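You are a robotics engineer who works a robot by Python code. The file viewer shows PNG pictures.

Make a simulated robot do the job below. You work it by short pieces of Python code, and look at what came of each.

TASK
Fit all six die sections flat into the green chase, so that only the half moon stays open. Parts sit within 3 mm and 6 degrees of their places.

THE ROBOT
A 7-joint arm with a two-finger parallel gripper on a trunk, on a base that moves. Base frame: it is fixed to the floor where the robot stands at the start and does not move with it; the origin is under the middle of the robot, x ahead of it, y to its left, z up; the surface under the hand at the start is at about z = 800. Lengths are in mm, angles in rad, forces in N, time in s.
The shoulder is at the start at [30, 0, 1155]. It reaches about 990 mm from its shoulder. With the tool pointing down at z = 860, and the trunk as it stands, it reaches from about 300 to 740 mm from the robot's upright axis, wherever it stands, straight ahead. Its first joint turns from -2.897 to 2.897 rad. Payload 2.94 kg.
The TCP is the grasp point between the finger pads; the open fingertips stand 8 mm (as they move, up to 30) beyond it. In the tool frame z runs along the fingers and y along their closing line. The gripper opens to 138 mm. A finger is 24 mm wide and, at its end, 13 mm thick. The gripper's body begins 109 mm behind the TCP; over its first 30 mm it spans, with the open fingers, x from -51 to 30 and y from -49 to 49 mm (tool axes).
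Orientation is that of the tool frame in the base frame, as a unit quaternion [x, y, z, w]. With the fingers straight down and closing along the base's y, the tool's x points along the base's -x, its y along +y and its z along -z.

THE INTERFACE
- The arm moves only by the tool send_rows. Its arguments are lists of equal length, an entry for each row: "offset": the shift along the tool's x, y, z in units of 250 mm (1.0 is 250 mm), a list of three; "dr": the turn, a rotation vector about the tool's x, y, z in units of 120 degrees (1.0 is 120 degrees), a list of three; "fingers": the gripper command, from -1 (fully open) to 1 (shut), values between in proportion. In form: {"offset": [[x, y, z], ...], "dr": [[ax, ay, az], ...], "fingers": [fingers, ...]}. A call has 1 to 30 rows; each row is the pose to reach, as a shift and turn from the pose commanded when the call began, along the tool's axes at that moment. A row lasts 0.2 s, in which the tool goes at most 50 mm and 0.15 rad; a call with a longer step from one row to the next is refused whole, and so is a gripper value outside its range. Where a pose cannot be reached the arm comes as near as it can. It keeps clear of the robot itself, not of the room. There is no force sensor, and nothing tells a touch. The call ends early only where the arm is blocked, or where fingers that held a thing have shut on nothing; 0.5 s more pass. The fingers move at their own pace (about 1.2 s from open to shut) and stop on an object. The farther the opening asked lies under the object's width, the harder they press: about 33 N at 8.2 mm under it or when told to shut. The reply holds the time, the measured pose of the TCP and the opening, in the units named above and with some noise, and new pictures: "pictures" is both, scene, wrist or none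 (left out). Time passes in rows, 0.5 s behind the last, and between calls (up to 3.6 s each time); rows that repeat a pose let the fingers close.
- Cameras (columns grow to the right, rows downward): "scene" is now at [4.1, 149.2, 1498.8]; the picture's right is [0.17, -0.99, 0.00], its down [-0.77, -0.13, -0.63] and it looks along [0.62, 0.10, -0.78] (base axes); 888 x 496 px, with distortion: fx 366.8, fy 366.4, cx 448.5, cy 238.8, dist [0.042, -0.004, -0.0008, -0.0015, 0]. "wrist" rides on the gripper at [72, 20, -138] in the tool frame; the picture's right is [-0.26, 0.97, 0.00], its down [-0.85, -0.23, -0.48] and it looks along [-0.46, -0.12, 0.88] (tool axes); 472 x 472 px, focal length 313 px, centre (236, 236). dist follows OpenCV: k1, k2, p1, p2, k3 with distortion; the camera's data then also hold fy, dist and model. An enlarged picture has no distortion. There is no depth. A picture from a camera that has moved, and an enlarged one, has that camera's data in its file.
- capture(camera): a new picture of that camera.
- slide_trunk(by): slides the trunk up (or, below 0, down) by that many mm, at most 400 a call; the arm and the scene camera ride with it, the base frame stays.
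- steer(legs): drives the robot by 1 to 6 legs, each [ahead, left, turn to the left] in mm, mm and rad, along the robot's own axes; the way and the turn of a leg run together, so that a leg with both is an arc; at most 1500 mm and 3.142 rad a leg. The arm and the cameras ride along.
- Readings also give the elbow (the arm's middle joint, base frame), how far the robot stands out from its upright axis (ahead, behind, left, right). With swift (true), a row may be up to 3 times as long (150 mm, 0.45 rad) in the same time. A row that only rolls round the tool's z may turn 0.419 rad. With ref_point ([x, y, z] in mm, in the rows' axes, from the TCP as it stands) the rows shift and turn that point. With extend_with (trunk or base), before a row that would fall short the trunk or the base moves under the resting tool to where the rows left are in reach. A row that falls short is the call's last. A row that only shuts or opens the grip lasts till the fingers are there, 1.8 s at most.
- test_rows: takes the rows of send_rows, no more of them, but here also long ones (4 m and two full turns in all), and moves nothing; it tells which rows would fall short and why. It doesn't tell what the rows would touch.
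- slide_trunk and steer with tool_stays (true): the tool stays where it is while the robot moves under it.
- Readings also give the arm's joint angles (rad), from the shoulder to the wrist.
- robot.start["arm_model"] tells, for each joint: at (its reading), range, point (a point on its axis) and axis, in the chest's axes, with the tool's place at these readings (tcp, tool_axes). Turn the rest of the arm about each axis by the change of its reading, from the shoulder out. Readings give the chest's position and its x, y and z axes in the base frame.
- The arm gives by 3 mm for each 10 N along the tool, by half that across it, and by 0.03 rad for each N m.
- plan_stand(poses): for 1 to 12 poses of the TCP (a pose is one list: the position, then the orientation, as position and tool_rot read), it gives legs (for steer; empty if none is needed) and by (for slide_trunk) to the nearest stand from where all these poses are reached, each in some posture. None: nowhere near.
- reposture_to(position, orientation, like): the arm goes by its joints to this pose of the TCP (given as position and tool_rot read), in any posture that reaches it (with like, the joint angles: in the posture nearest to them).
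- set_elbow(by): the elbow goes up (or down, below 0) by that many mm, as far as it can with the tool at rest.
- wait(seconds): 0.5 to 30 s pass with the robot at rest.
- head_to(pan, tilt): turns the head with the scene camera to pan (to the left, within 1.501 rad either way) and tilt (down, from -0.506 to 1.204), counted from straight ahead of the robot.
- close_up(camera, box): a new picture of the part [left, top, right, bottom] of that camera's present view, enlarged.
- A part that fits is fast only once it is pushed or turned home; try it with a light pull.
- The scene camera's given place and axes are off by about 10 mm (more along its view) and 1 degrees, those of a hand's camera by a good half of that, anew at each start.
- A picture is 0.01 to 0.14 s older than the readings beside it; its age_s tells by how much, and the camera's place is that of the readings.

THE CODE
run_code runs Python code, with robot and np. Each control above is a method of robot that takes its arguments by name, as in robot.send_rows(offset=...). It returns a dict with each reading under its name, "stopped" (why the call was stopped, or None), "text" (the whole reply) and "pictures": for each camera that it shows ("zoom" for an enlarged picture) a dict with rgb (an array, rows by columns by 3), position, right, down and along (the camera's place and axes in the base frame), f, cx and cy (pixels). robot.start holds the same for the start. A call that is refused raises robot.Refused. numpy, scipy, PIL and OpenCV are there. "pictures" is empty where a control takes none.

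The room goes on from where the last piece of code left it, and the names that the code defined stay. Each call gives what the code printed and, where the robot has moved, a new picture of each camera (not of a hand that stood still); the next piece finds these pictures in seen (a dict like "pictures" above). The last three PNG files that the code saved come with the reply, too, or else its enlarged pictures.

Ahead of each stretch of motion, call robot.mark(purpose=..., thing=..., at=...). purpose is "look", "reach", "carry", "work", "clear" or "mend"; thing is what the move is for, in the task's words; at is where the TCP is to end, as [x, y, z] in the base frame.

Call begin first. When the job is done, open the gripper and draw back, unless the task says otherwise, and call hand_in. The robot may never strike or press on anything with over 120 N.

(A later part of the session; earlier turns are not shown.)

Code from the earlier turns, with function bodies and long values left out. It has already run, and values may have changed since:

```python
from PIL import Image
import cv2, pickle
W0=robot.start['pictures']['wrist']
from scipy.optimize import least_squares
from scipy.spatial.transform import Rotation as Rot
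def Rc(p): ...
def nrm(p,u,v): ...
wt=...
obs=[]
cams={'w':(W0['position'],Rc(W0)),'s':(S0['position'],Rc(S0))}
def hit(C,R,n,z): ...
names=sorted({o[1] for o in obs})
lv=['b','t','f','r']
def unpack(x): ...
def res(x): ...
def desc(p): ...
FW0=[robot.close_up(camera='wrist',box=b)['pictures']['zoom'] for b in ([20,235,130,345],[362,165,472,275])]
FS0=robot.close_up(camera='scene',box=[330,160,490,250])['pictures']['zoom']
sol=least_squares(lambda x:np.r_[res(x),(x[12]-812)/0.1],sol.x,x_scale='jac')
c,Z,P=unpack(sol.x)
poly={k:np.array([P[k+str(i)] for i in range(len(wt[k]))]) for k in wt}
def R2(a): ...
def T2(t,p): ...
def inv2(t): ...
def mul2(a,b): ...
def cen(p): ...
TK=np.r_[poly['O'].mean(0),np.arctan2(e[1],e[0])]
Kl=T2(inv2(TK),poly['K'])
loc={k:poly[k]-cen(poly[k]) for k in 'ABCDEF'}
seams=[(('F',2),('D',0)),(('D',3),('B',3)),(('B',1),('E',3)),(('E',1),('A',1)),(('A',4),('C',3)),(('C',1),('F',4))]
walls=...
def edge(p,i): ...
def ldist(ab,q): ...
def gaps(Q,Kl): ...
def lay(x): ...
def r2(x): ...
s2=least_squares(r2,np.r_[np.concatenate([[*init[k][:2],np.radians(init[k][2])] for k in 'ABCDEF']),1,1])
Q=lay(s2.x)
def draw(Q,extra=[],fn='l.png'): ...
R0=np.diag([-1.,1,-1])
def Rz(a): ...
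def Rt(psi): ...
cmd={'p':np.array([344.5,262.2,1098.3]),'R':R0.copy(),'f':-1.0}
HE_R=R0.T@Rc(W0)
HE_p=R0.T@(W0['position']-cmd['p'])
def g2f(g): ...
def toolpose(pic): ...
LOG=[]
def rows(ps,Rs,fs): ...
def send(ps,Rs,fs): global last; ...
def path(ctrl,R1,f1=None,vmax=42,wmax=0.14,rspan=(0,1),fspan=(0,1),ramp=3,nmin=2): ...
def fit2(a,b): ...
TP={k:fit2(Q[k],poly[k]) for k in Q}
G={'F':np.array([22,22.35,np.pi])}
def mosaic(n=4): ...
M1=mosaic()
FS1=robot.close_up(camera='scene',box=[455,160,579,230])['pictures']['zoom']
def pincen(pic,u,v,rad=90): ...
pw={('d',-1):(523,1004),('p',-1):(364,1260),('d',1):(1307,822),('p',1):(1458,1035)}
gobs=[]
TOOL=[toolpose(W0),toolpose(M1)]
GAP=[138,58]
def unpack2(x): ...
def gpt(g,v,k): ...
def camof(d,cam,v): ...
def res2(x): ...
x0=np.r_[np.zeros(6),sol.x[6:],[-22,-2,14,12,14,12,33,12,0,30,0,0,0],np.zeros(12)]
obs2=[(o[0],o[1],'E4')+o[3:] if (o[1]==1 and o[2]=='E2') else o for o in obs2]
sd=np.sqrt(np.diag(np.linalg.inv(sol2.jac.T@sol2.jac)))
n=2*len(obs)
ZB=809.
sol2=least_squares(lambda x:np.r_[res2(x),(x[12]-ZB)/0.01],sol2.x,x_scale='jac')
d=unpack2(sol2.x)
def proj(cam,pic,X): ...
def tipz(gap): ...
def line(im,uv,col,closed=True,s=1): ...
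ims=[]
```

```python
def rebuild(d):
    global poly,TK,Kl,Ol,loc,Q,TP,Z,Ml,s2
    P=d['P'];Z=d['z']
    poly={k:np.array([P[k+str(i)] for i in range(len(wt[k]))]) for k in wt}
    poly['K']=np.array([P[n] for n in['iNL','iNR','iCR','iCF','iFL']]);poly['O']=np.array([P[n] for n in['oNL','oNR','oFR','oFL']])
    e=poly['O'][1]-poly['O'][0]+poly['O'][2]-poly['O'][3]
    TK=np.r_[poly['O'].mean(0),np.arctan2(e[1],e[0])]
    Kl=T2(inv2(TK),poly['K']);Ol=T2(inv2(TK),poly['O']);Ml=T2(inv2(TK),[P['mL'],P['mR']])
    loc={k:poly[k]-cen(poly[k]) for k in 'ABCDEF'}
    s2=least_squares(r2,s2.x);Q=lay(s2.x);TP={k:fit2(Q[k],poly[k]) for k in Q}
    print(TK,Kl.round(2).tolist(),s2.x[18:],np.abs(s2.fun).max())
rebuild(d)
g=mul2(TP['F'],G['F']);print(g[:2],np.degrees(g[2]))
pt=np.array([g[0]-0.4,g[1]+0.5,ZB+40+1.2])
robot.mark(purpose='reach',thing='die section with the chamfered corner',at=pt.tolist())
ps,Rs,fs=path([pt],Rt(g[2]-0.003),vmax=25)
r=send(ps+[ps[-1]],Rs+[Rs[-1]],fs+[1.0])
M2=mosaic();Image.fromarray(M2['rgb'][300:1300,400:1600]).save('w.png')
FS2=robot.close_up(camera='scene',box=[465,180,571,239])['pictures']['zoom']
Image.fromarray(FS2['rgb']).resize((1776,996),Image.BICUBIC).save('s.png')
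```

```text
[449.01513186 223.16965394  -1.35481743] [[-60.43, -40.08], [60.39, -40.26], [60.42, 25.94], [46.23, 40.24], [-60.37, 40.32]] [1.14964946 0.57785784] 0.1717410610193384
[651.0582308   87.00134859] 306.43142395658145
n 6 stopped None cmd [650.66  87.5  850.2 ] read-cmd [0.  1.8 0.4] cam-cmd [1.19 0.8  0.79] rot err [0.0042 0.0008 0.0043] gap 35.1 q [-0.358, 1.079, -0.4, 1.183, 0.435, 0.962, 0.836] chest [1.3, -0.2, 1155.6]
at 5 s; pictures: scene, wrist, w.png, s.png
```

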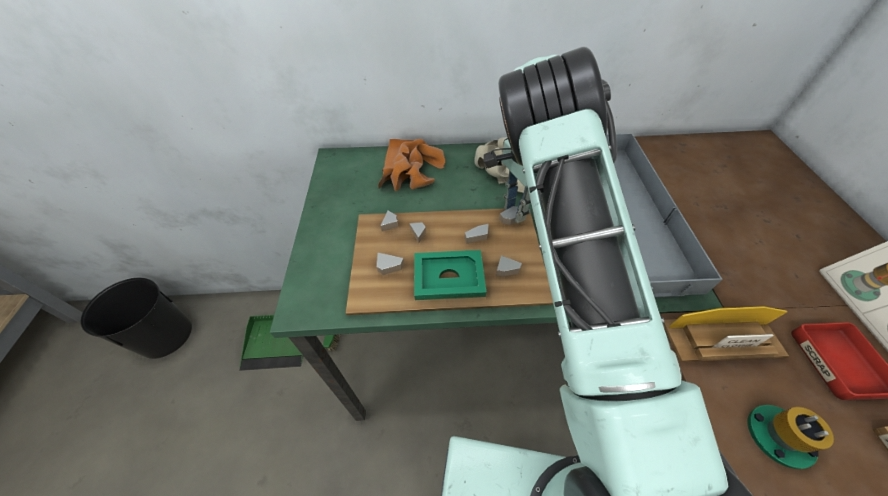

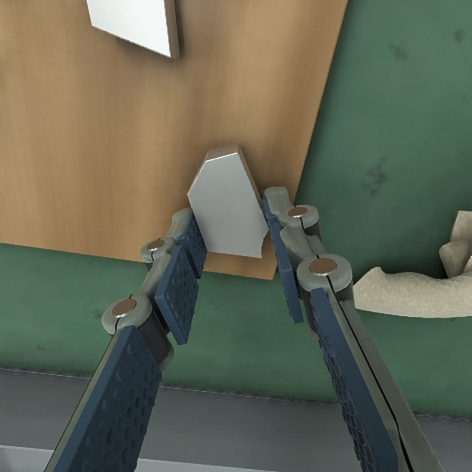

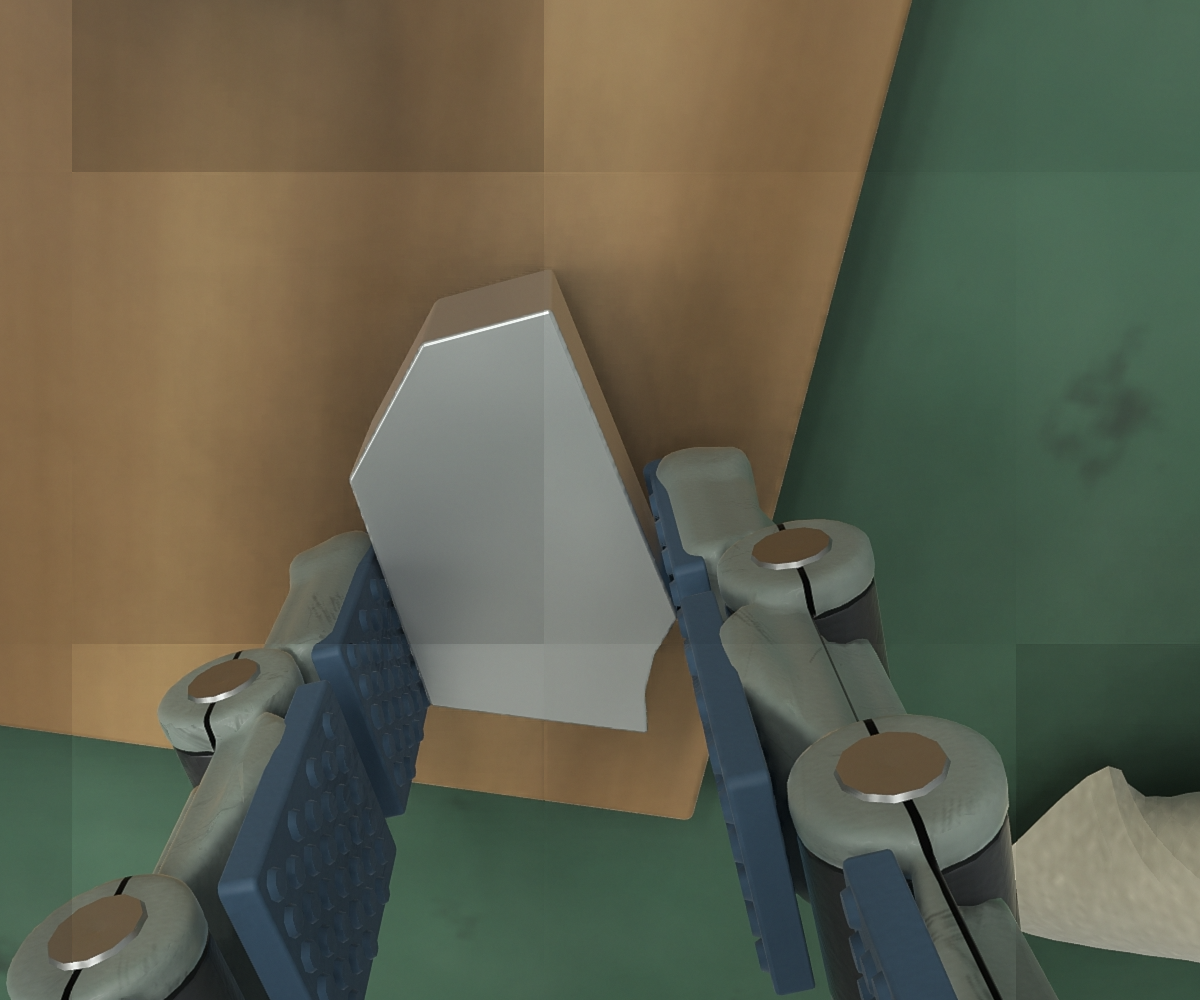

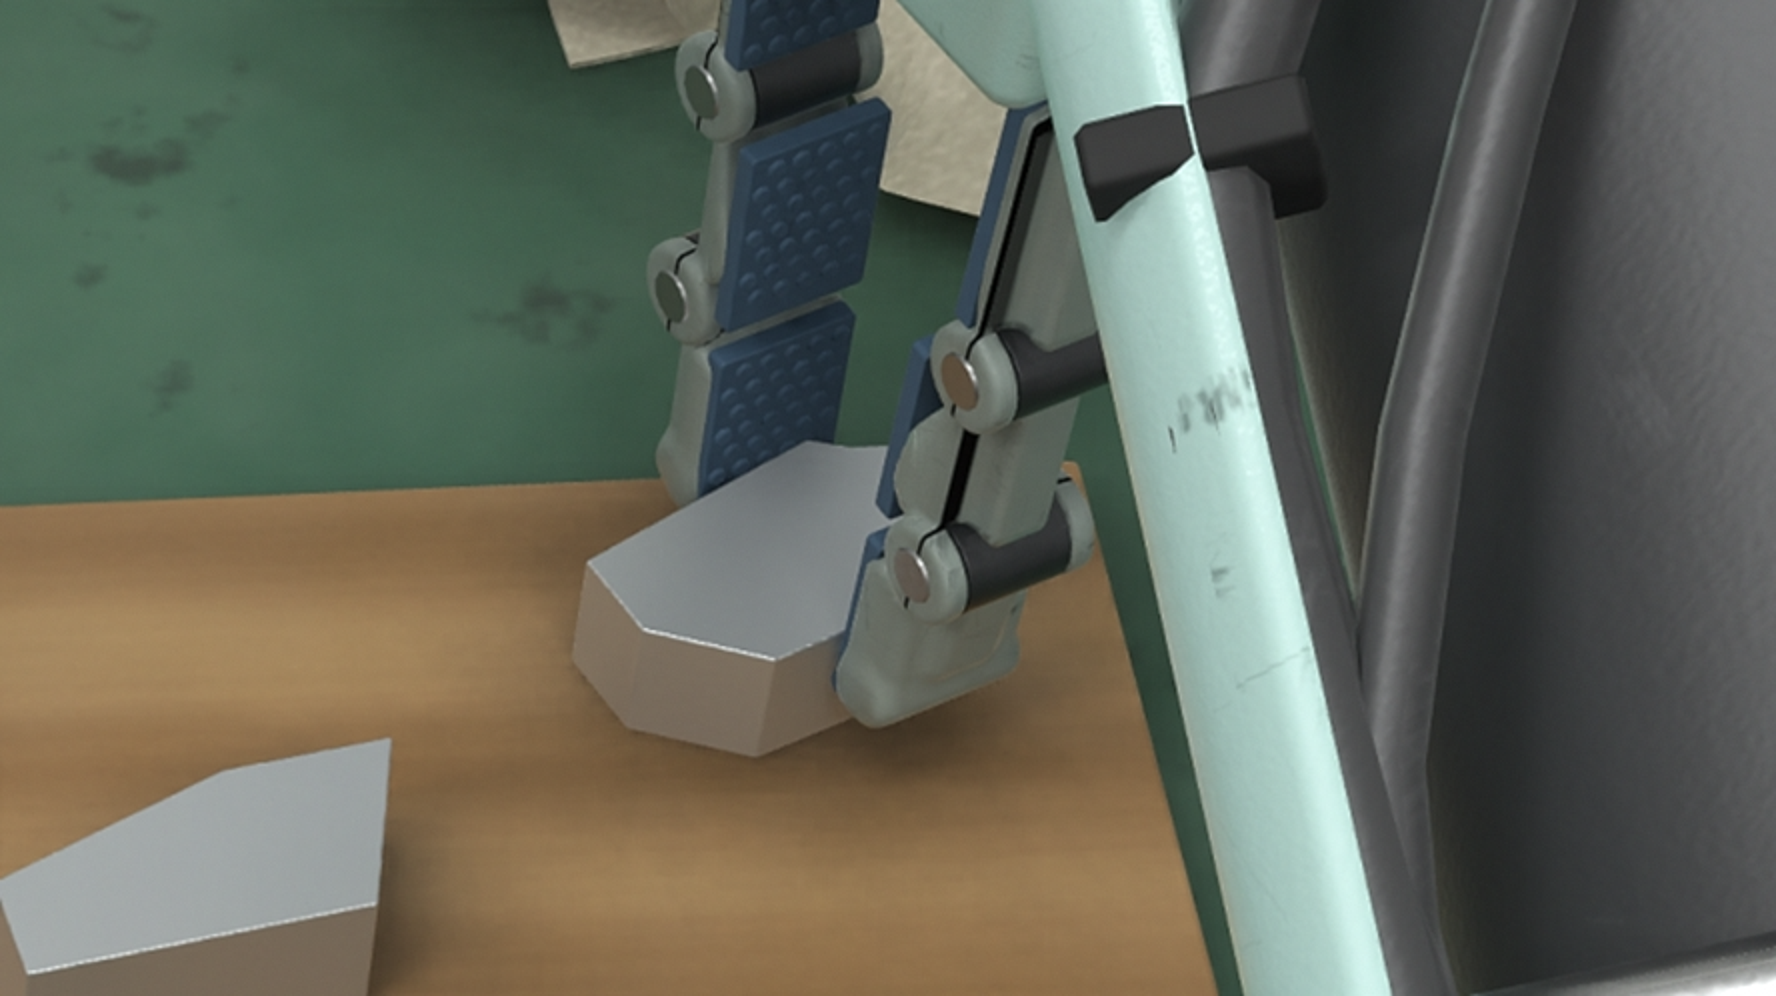

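```python
from scipy.ndimage import map_coordinates, gaussian_filter1d
H=Z['t']-Z['b']
def T3(t,z): return (np.r_[t[:2],z],Rz(t[2]))
def ap(T,X): return T[0]+np.asarray(X)@T[1].T
def mul(A,B): return (A[0]+A[1]@B[0],A[1]@B[1])
def inv(A): return (-A[1].T@A[0],A[1].T)
def pert(T,x,c=np.zeros(3)):
    D=Rot.from_rotvec(x[3:6]).as_matrix();cw=ap(T,c);return (cw+x[:3]+D@(T[0]-cw),D@T[1])
def cw_(p):
    q=np.roll(p,-1,0);return p if (p[:,0]*q[:,1]-q[:,0]*p[:,1]).sum()<0 else p[::-1]
def blocked(C,X,T,pg,z0,z1,grow=0):
    Ti=inv(T);c=ap(Ti,C);x=ap(Ti,X);pg=cw_(pg);e=np.roll(pg,-1,0)-pg;n=np.c_[-e[:,1],e[:,0]]/np.linalg.norm(e,axis=1)[:,None]
    N=np.vstack([np.c_[n,np.zeros(len(n))],[0,0,1],[0,0,-1]]);b=np.r_[(n*pg).sum(1),z1,-z0]+grow
    den=(x-c)@N.T;num=b-N@c;t=num/np.where(np.abs(den)<1e-9,1e-9,den)
    lo=np.maximum(0,np.where(den<0,t,-1).max(1));hi=np.minimum(1,np.where(den>=0,t,2).min(1));return lo<hi
ARC={'A':0,'C':2,'D':4,'F':3}
def piece_edges(k,T,C):
    p=Q[k];c=ap(inv(T),C);E=[]
    for i in range(len(p)):
        if ARC.get(k)==i: continue
        a,b=edge(p,i);E.append((k,'t%d'%i,np.r_[a,H],np.r_[b,H]))
        if ldist((a,b),c[:2])>0.1*c[2]:
            e=(b-a)/np.linalg.norm(b-a);n=np.array([-e[1],e[0]])*0.1;E.append((k,'b%d'%i,np.r_[a+n,0],np.r_[b+n,0]))
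    return E
def chase_edges():
    h=Z['r']-Z['f'];E=[]
    for nm,p in(('i',Kl),('o',Ol)):
        for i in range(len(p)):
            a,b=edge(p,i);E.append(('K',nm+str(i),np.r_[a,h],np.r_[b,h]))
    E.append(('K','m',np.r_[Ml[0],0],np.r_[Ml[1],0]));return E
def occluders(S,gap):
    O=[(k,S[k],Q[k],0,H,0.8) for k in 'ABCDEF']
    for i in range(5):
        a,b=edge(Kl,i);e=(b-a)/np.linalg.norm(b-a);n=np.array([e[1],-e[0]]);O.append(('K',S['K'],np.array([a-8*e,b+8*e,b+8*e+15*n,a-8*e+15*n]),-12,Z['r']-Z['f'],0.5))
    h=gap/2;tz=tipz(gap)
    for s in(1,-1):
        O.append(('T',S['T'],np.array([[12,s*h],[-12,s*h],[-12,s*(h+14)],[12,s*(h+14)]]),tz-30,tz,1.0))
        O.append(('T',S['T'],np.array([[14,s*(h-.5)],[-14,s*(h-.5)],[-14,s*(h+25)],[14,s*(h+25)]]),-110,tz-27,1.0))
    O.append(('T',S['T'],np.array([[30,49],[-51,49],[-51,-49],[30,-49.]]),-300,-109,2))
    return O
def measure(S,cam,pic,objs,gap,w,skip=()):
    O=occluders(S,gap);out=[];im=pic.setdefault('lg',np.log(cv2.GaussianBlur(pic['rgb'].astype(np.float32),(0,0),0.7)+25))
    for k in objs:
        for _,nm,a,b in (chase_edges() if k=='K' else piece_edges(k,S[k],cam[0])):
            if k+nm in skip or k+nm[0] in skip: continue
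            L=np.linalg.norm(b-a);t=np.arange(1.5,L-1.4,1.5)/L;Xl=a+t[:,None]*(b-a);X=ap(S[k],Xl);ok=np.ones(len(X),bool)
            if ((X-cam[0])@cam[1][:,2]).min()<20: continue
            for o in O:
                if o[0]!=k: ok&=~blocked(cam[0],X,*o[1:5],(o[5] if not(o[0] in 'ABCDEF' and nm[0]=='t' and abs(S[k][0][2]-o[1][0][2])<2) else 0))
            uv=proj(cam,pic,X);e=uv[-1]-uv[0];e/=np.linalg.norm(e);n=np.array([-e[1],e[0]]);hh,ww=im.shape[:2]
            ok&=(uv[:,0]>w+4)&(uv[:,1]>w+4)&(uv[:,0]<ww-w-4)&(uv[:,1]<hh-w-4)
            if ww>1000: ok&=(np.abs((uv+236)%472-236)>np.abs(n)*w+4).all(1)
            if ok.sum()<3: continue
            uv=uv[ok];Xl=Xl[ok];s=np.arange(-w-2,w+2.01,.25);tt=np.arange(-3,3.1,1)
            pp=uv[:,None,None]+s[None,:,None,None]*n+tt[None,None,:,None]*e-.5
            pr=np.stack([map_coordinates(im[...,c],[pp[...,1],pp[...,0]],order=1).mean(2) for c in range(3)],-1)
            gr=np.linalg.norm(gaussian_filter1d(pr,3,axis=1,order=1),axis=2)*4
            gr[:,:8]=0;gr[:,-8:]=0;j=gr.argmax(1);m=gr.max(1);good=(m>0.012)&(j>8)&(j<len(s)-9)
            if good.sum()<3: continue
            out.append(dict(k=k,nm=nm,Xl=Xl[good],uv=(uv+s[j][:,None]*n)[good],n=n,w=np.clip(m[good]/0.05,.3,1)*(0.6 if nm[0]=='b' else 1)))
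    return out
HE=d['he'];SC=d['s']
def track(S,views,free,gap,ws=(14,7,4),skip=(),verbose=True):
    """views: (kind,pic,objs); free: name -> sigmas(6)"""
    S0=dict(S);ks=list(free);sg=np.concatenate([free[k] for k in ks]);x=np.zeros(len(sg))
    cs={k:(np.r_[cen(Q[k]),H*.75] if k in Q else np.array([0,0,30.]) if k=='T' else np.zeros(3)) for k in ks}
    def st(x):
        S=dict(S0)
        for i,k in enumerate(ks): S[k]=pert(S0[k],(x*sg)[6*i:6*i+6],cs[k])
        if S0.get('held'): h=S0['held'];S[h]=mul(mul(S['T'],inv(S0['T'])),S[h])
        return S
    cm=lambda S,kind: mul(S['T'],HE) if kind=='w' else S['S']
    for w in ws:
        S=st(x);Ms=[measure(S,cm(S,kd),pic,objs,gap,w if kd=='w' else max(3,w*.6),[q[1:] for q in skip if q[0]==kd]) for kd,pic,objs in views]
        def rr(x,parts=False):
            S=st(x);r=[]
            for (kd,pic,_),M in zip(views,Ms):
                c=cm(S,kd)
                for m in M:
                    e=(proj(c,pic,ap(S[m['k']],m['Xl']))-m['uv'])@m['n']
                    r.append((kd,m['k']+m['nm'],len(e),round(float(np.median(e)),1)) if parts else np.sign(e)*np.sqrt(np.log1p((e/(w/4))**2))*(w/4)*m['w']*.7)
            return r if parts else np.concatenate(r+[x])
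        so=least_squares(rr,x);x=so.x
    if verbose: print(' '.join('%s%s:%d/%.1f'%q for q in rr(x,True)))
    return st(x),Ms
def overlay(S,kd,pic,M,objs,s=1):
    im=cv2.resize(pic['rgb'],None,fx=s,fy=s,interpolation=cv2.INTER_CUBIC);c=mul(S['T'],HE) if kd=='w' else S['S']
    for k in objs:
        for p,z in([(Kl,Z['r']-Z['f']),(Ol,Z['r']-Z['f'])] if k=='K' else [(Q[k],H)]):
            X=ap(S[k],np.c_[p,np.full(len(p),z)])
            if ((X-c[0])@c[1][:,2]).min()>20: line(im,proj(c,pic,X),(255,0,0),s=s)
    for m in M:
        for q in m['uv']: cv2.circle(im,tuple(np.int32((q*s-.5)*16).tolist()),20,(255,255,0),-1,cv2.LINE_AA,4)
    return im
def show(T,c=np.zeros(3)):
    yaw=np.arctan2(T[1][1,0],T[1][0,0]);return '%s yaw %.2f tilt %s'%(ap(T,c).round(2),np.degrees(yaw),np.degrees(Rot.from_matrix(T[1]@Rz(-yaw)).as_rotvec()[:2]).round(2))
def terr(S): print('tool true-cmd',(S['T'][0]-cmd['p']).round(2),Rot.from_matrix(S['T'][1]@cmd['R'].T).as_rotvec().round(4))
S={k:T3(TP[k],Z['b']) for k in Q};S['K']=T3(TK,Z['f']);S['S']=SC;S['T']=toolpose(M2);S['held']=None
TS=[1,1,1,.003,.003,.003];FLAT=[1.5,1.5,1e-3,1e-5,1e-5,.03];FULL=[1.5,1.5,.5,.02,.02,.03];SS=[.1,.1,.1,.0003,.0003,.0003]
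print(show(S['F'],np.r_[cen(Q['F']),0]))
Sn,Ms=track(S,[('w',M2,'EF'),('s',FS2,'EF')],{'T':TS,'F':FULL,'S':SS},35.1)
terr(Sn);print(show(Sn['F'],np.r_[cen(Q['F']),0]))
Image.fromarray(overlay(Sn,'w',M2,Ms[0],'EF')[:1200,200:1400]).save('w.png')
Image.fromarray(overlay(Sn,'s',FS2,Ms[1],'EF',2)).save('s.png')
```

```text
[645.66  94.33 809.  ] yaw 126.43 tilt [0. 0.]
wEt2:11/-0.4 wEb2:13/2.4 wEt3:12/0.1 wEt4:5/-4.0 wFt0:12/0.3 wFt1:9/-0.5 wFb1:9/0.1 wFt2:18/0.4 wFt4:18/0.0 wFt5:6/1.9 sEt0:4/0.8 sEt1:23/0.8 sEt2:15/0.5 sEt3:20/0.2 sEt4:33/0.5 sFt0:12/0.6 sFb0:12/-0.5 sFt1:9/-0.0 sFb1:9/-0.9 sFt2:23/0.2 sFt5:6/0.7 sFb5:10/0.3
tool true-cmd [ 1.07  1.64 -0.81] [0.0034 0.0011 0.002 ]
[646.98  95.51 808.9 ] yaw 126.38 tilt [ 0.07 -0.14]
at 5 s; pictures: w.png, s.png
```

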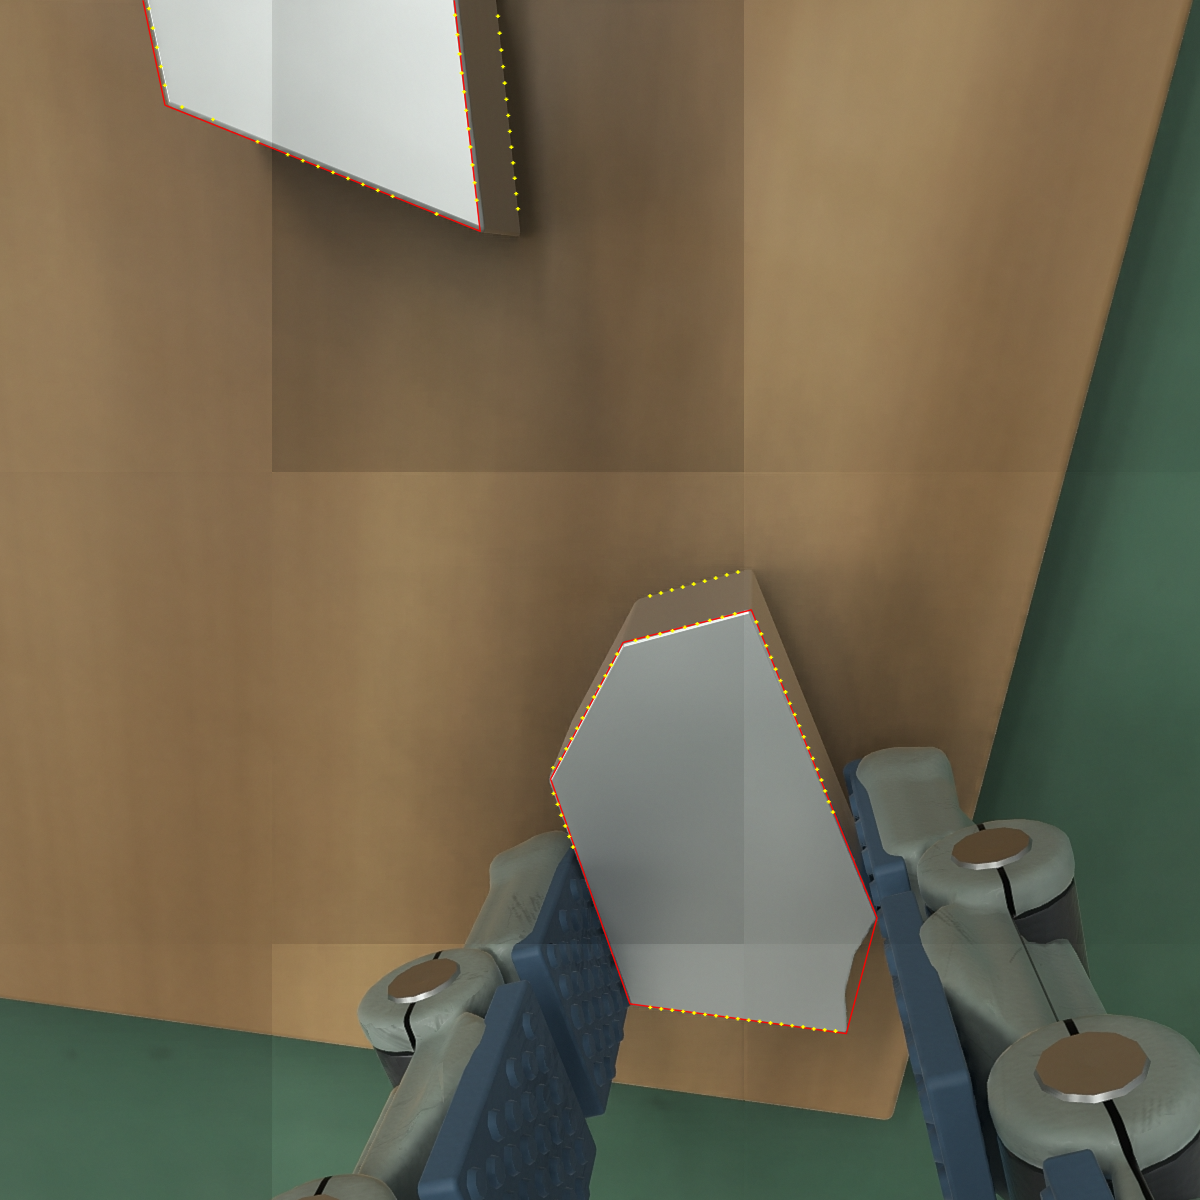

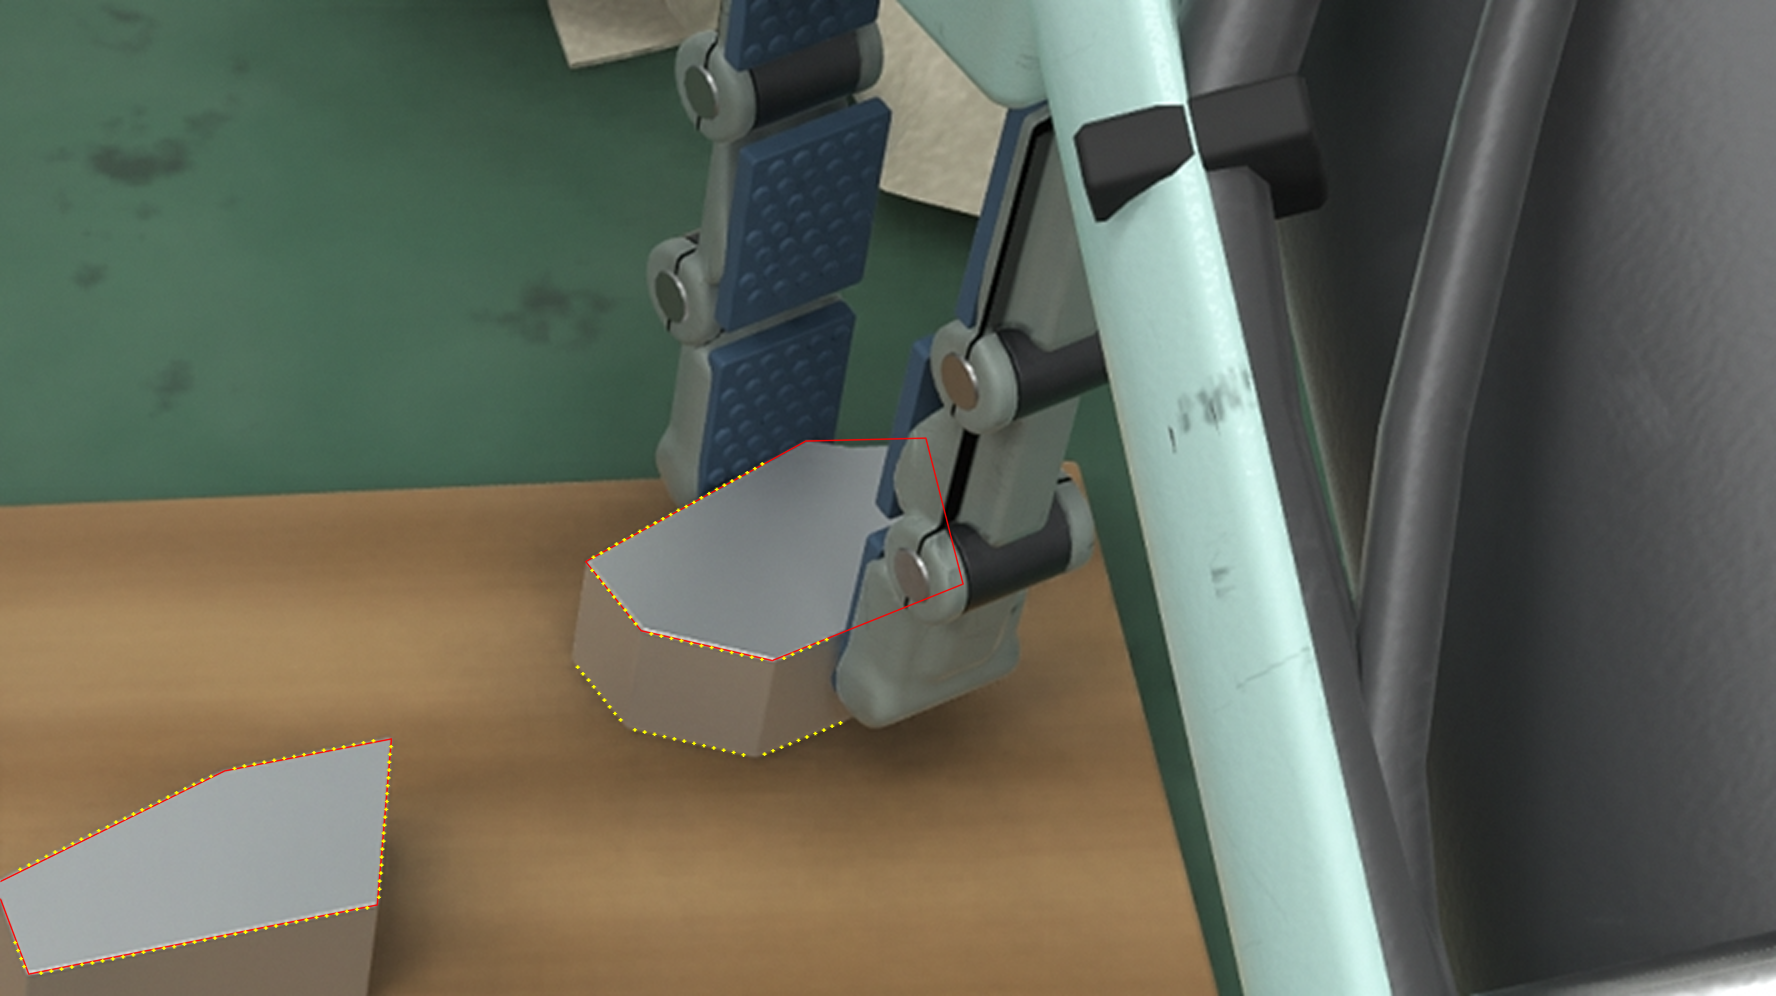

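```python
S1=dict(S);S1['T']=toolpose(M1);S1,_=track(S1,[('w',M1,'DEF')],{'T':TS},58);print(S1['T'][0]-LOG[0][0]['p'],Rot.from_matrix(S1['T'][1]@LOG[0][0]['R'].T).as_rotvec())
S=Sn;S['held']='F';INH=mul(inv(S['T']),S['F']);print('bottom below tcp',S['T'][0][2]-Z['b'])
def tool_for(k,du=0,dv=0,dz=0,dth=0):
    c=np.r_[cen(Q[k]),0];Tp=mul(S['K'],(c+[du,dv,dz]-Rz(dth)@c,Rz(dth)));return mul(Tp,inv(INH))
pt,Rg=tool_for('F',-3,-3,14)
print(pt,np.degrees(Rot.from_matrix(Rg@R0.T).as_rotvec()))
psi=Rot.from_matrix(Rg@R0.T).as_rotvec()[2];Rg=Rt(psi)
p0=cmd['p']
tr=path([[p0[0],p0[1],915],[pt[0],pt[1],925],pt],Rg,rspan=(.12,.9),vmax=30)
print(len(tr[0]),robot.test_rows(**rows(*tr))['text'])
robot.mark(purpose='carry',thing='die section with the chamfered corner',at=tool_for('F')[0].tolist())
r=send(*tr)
def look():
    global MW,MS
    MW=mosaic();MS=robot.close_up(camera='scene',box=[390,233,514,303])['pictures']['zoom']
look()
Image.fromarray(MW['rgb'][200:1500,300:1700]).save('w.png');Image.fromarray(MS['rgb']).resize((1776,996),Image.BICUBIC).save('s.png')
```

```text
wDt0:4/-0.1 wDb0:13/-0.1 wDt1:12/-0.2 wDb1:31/0.8 wEt2:11/-1.9 wEb2:14/0.1 wEt3:20/-0.4 wEt4:5/-0.9 wFt0:12/-0.1 wFt1:8/-0.8 wFt2:27/0.4 wFt4:17/-0.2 wFt5:21/0.9
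[ 1.04482179 -1.05645228 -2.43334012] [0.00528603 0.00573888 0.00247386]
bottom below tcp 40.39288925333278
[472.06896734 207.60364357 875.31541307] [ -0.26128434   0.08150757 102.37172922]
24 every row is in reach
n 24 stopped None cmd [472.07 207.6  875.32] read-cmd [-1.1 -0.9 -0.7] cam-cmd [-1.07 -1.71 -0.11] rot err [-0.0012  0.002   0.0022] gap 35.1 q [-0.288, 0.7, 0.192, 1.827, -0.208, 0.637, -1.185] chest [-0.3, -0.8, 1153.7]
at 10 s; pictures: scene, wrist, w.png, s.png
```

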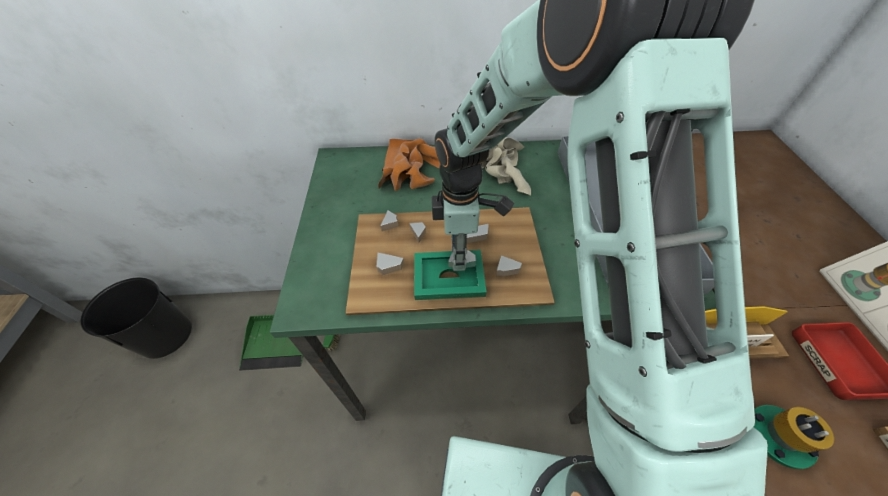

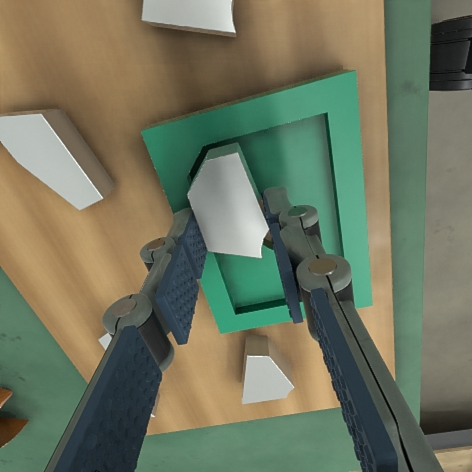

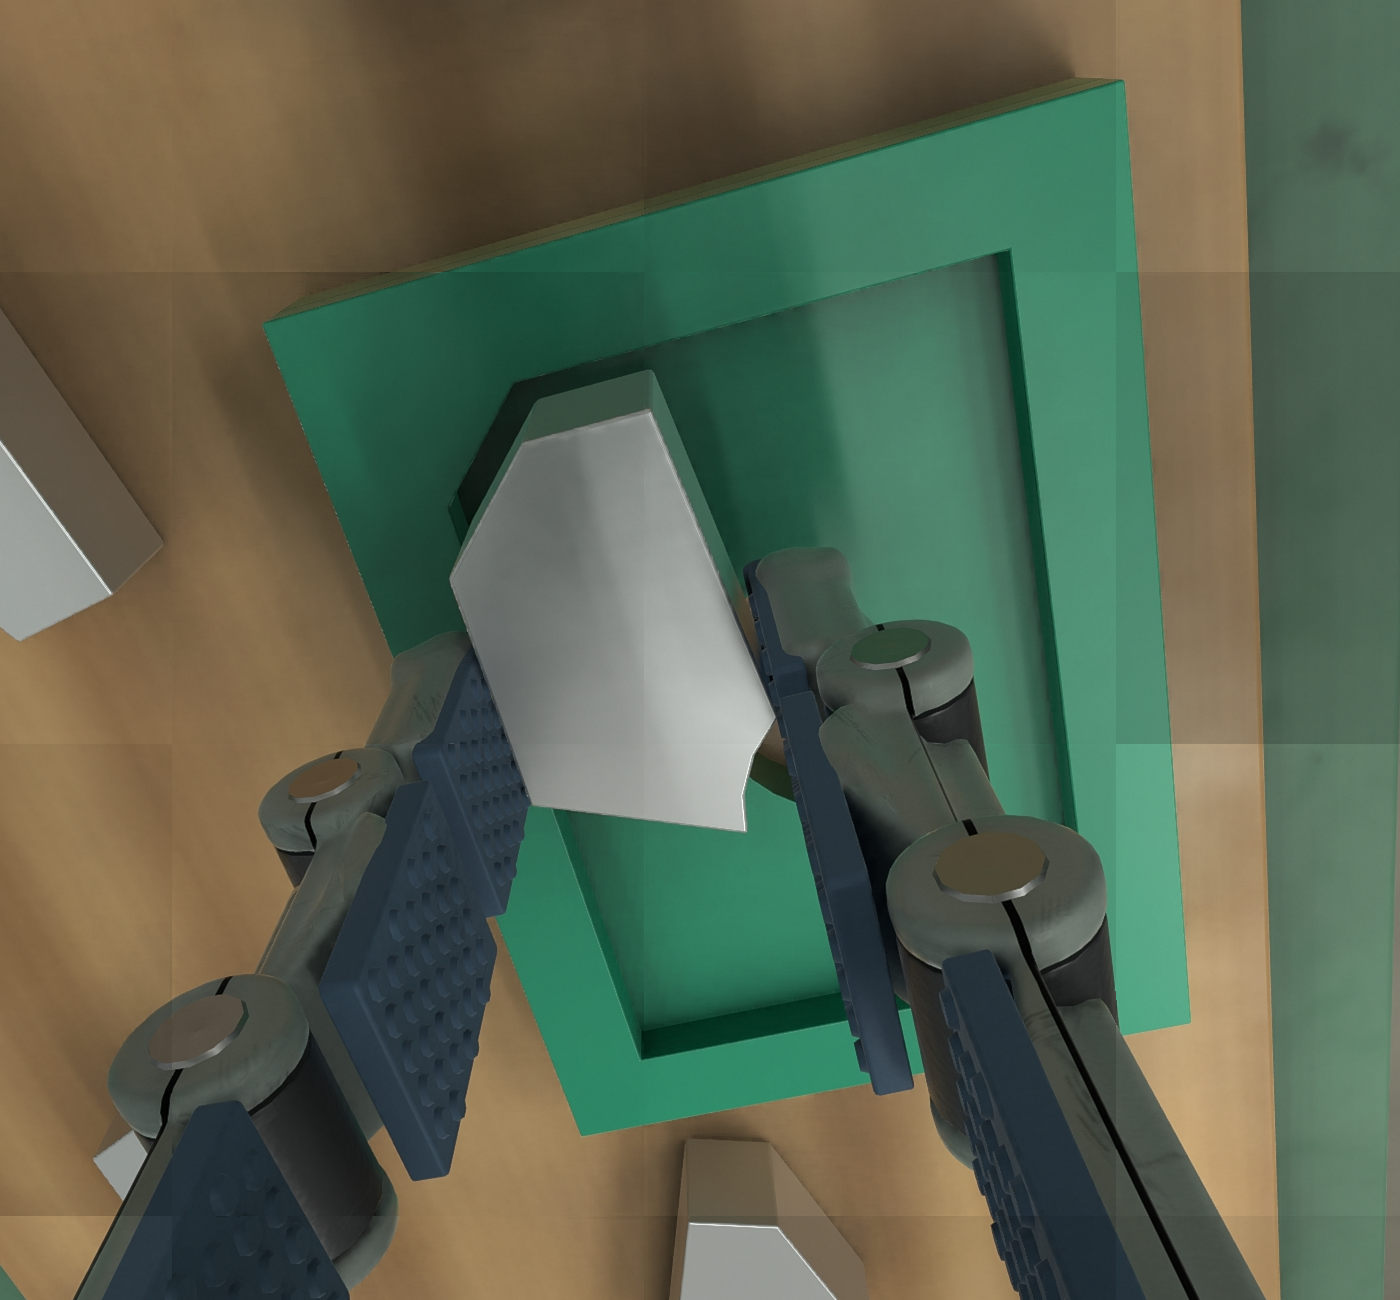

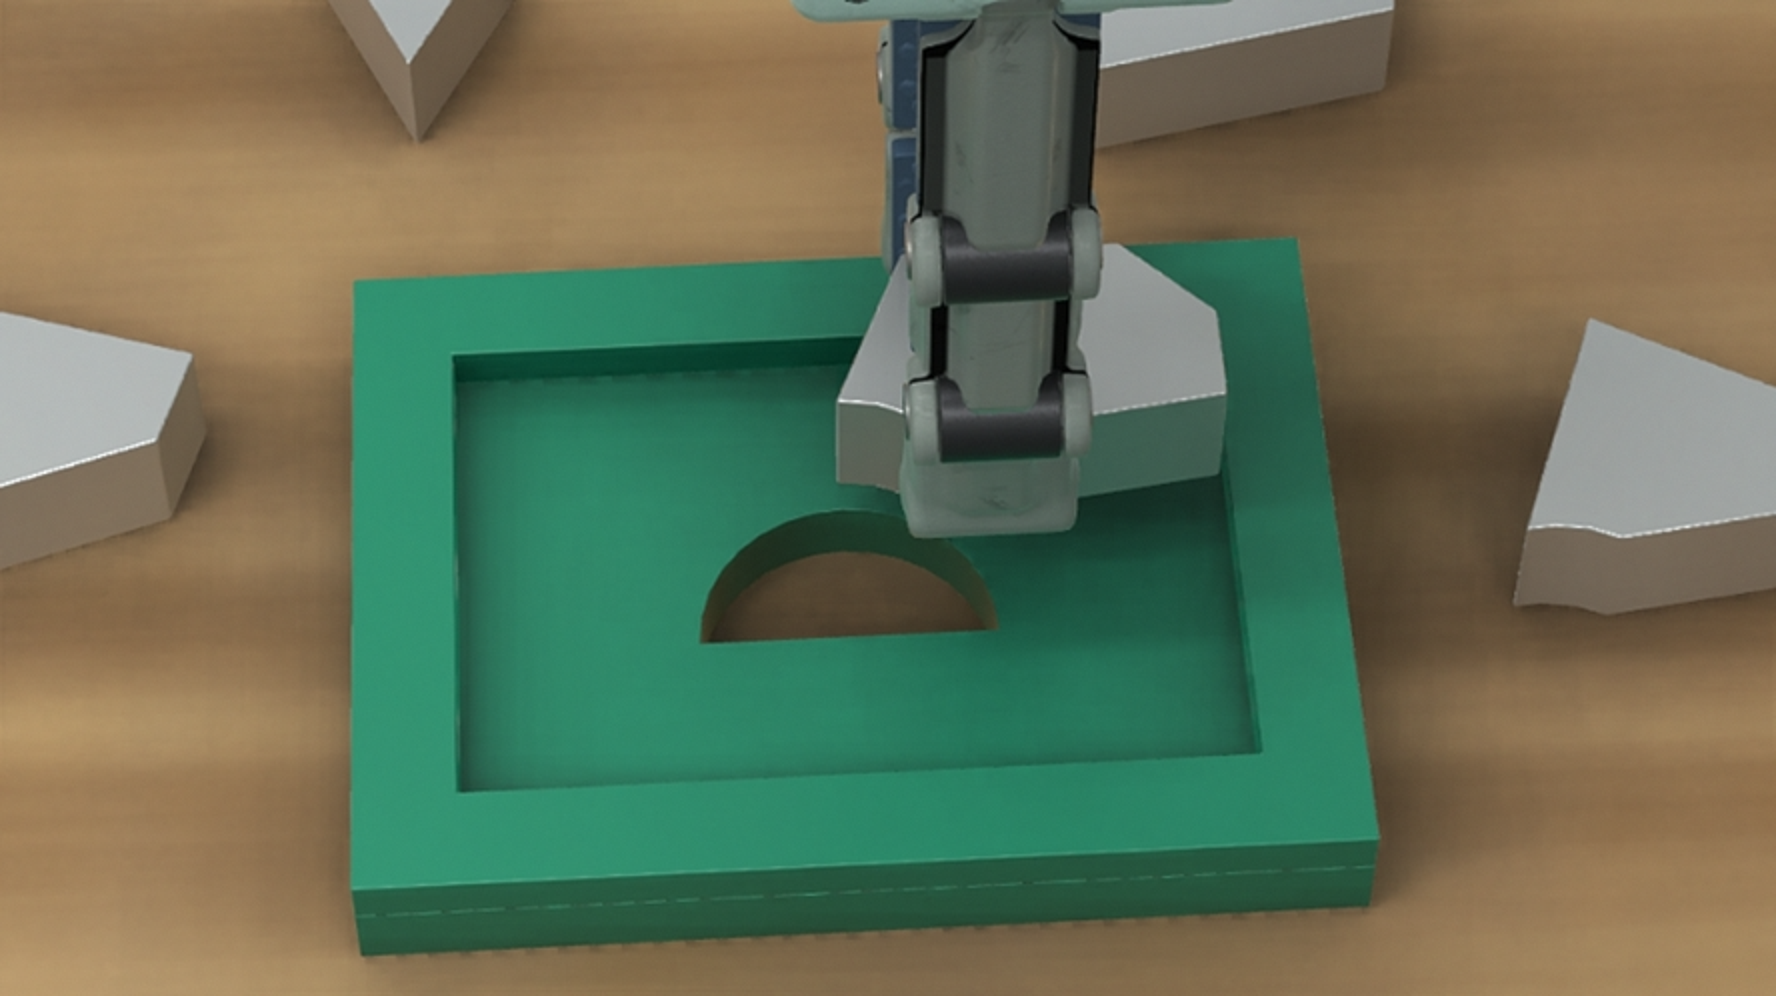

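```python
print({a:b for a,b in MS.items() if a!='rgb'})
SS=[1,1,1,.001,.001,.001];INS=[.3,.3,.15,.004,.004,.01];TS=[1.5,1.5,1.5,.004,.004,.004]
placed=[]
def report(S,ks):
    Ki=inv(S['K']);QQ={}
    for k in Q:
        T=mul(Ki,S[k]);QQ[k]=ap(T,np.c_[Q[k],np.zeros(len(Q[k]))])[:,:2] if k in ks else Q[k]
        if k in ks:
            c=np.r_[cen(Q[k]),0];print(k,'off',show((T[0]-c,T[1]),c))
    s,w=gaps(QQ,Kl)
    print(' seams',{a+b:s[2*i:2*i+2].round(2).tolist() for i,((a,_),(b,_)) in enumerate(seams) if a in ks or b in ks})
    print(' walls',{a+'-'+['near','right','cham','far','left'][j]:w[2*i:2*i+2].round(2).tolist() for i,((a,_),j) in enumerate(walls) if a in ks})
    return QQ
def update(ws=(24,12,6,4),skip=(),ins=INS,gap=None,objs='KABCDEF',extra={}):
    global S,Ms,INH,QQ
    S=dict(S);S['T']=toolpose(MW);h=S['held'];free={'T':TS,'S':SS}
    if h: S[h]=mul(S['T'],INH);free[h]=ins
    for k in placed: free[k]=[.7,.7,1e-3,1e-5,1e-5,.015]
    free.update(extra)
    S,Ms=track(S,[('w',MW,objs),('s',MS,objs)],free,gap or last['finger_gap'],ws=ws,skip=skip)
    if h: INH=mul(inv(S['T']),S[h])
    terr(S);QQ=report(S,placed+([h] if h else []))
    Image.fromarray(overlay(S,'w',MW,Ms[0],objs)[200:1500,300:1700]).save('w.png')
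    Image.fromarray(overlay(S,'s',MS,Ms[1],objs,2)[100:,250:1500]).save('s.png')
update();print(S['S'][0]-SC[0],Rot.from_matrix(S['S'][1]@SC[1].T).as_rotvec())
```

```text
{'position': array([   4.5,  149.4, 1498.1]), 'right': array([ 0.1662, -0.9861,  0.0001]), 'down': array([-0.7688, -0.1296, -0.6263]), 'along': array([ 0.6176,  0.104 , -0.7796]), 'f': 2611.4, 'cx': 418.9, 'cy': 41.1, 'age_s': 0.127}
wKi0:40/-1.5 wKi1:37/0.5 wKi2:12/-0.2 wKi3:36/-0.5 wKi4:18/0.1 wKo0:77/-0.0 wKo1:66/-0.4 wKo2:54/-0.1 wKo3:26/0.2 wAt1:24/0.2 wAt2:39/0.4 wAt3:8/1.2 wAb3:10/0.2 wAt4:13/1.1 wAb4:13/0.4 wDt0:12/3.9 wDt1:4/2.6 wEt0:10/2.6 wEt1:25/0.7 wEt2:7/0.1 wEt3:12/-1.5 wEt4:32/1.0 wEb4:32/0.1 wFt0:11/0.0 wFt1:9/-0.0 wFb1:9/-0.3 wFt2:18/0.2 wFt4:17/0.1 wFt5:6/0.7 sKi0:79/-0.2 sKi1:32/0.1 sKi3:43/-0.0 sKi4:52/-0.3 sKo0:100/0.0 sKo1:73/-0.4 sKo2:73/-0.0 sKo3:73/-0.3 sKm:29/0.3 sAt2:19/0.7 sAt3:10/0.8 sAb3:10/0.3 sAt4:15/0.8 sAb4:16/-0.3 sBt0:7/0.3 sBb0:20/0.0 sBt3:7/1.0 sBb3:19/0.2 sDt0:27/1.4 sDt1:19/0.5 sDt3:14/0.6 sDb3:16/-0.3 sEt4:10/0.7 sEb4:29/-0.0 sFt0:12/0.3 sFt1:9/0.3 sFt2:11/0.6 sFb2:11/0.0 sFt4:15/0.9
tool true-cmd [ 0.39 -1.56 -1.51] [-0.0007  0.0032  0.0024]
F off [-1.49 -2.92 12.52] yaw 0.01 tilt [-0.05  0.32]
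 seams {'FD': [-1.63, -1.47], 'CF': [0.91, 0.99]}
 walls {'F-far': [3.41, 3.58], 'F-cham': [3.76, 3.58], 'F-right': [2.04, 2.16]}
[ 0.88798247  0.14832723 -1.46660844] [ 0.00019936  0.00015121 -0.00029906]
at 10 s; pictures: w.png, s.png
```

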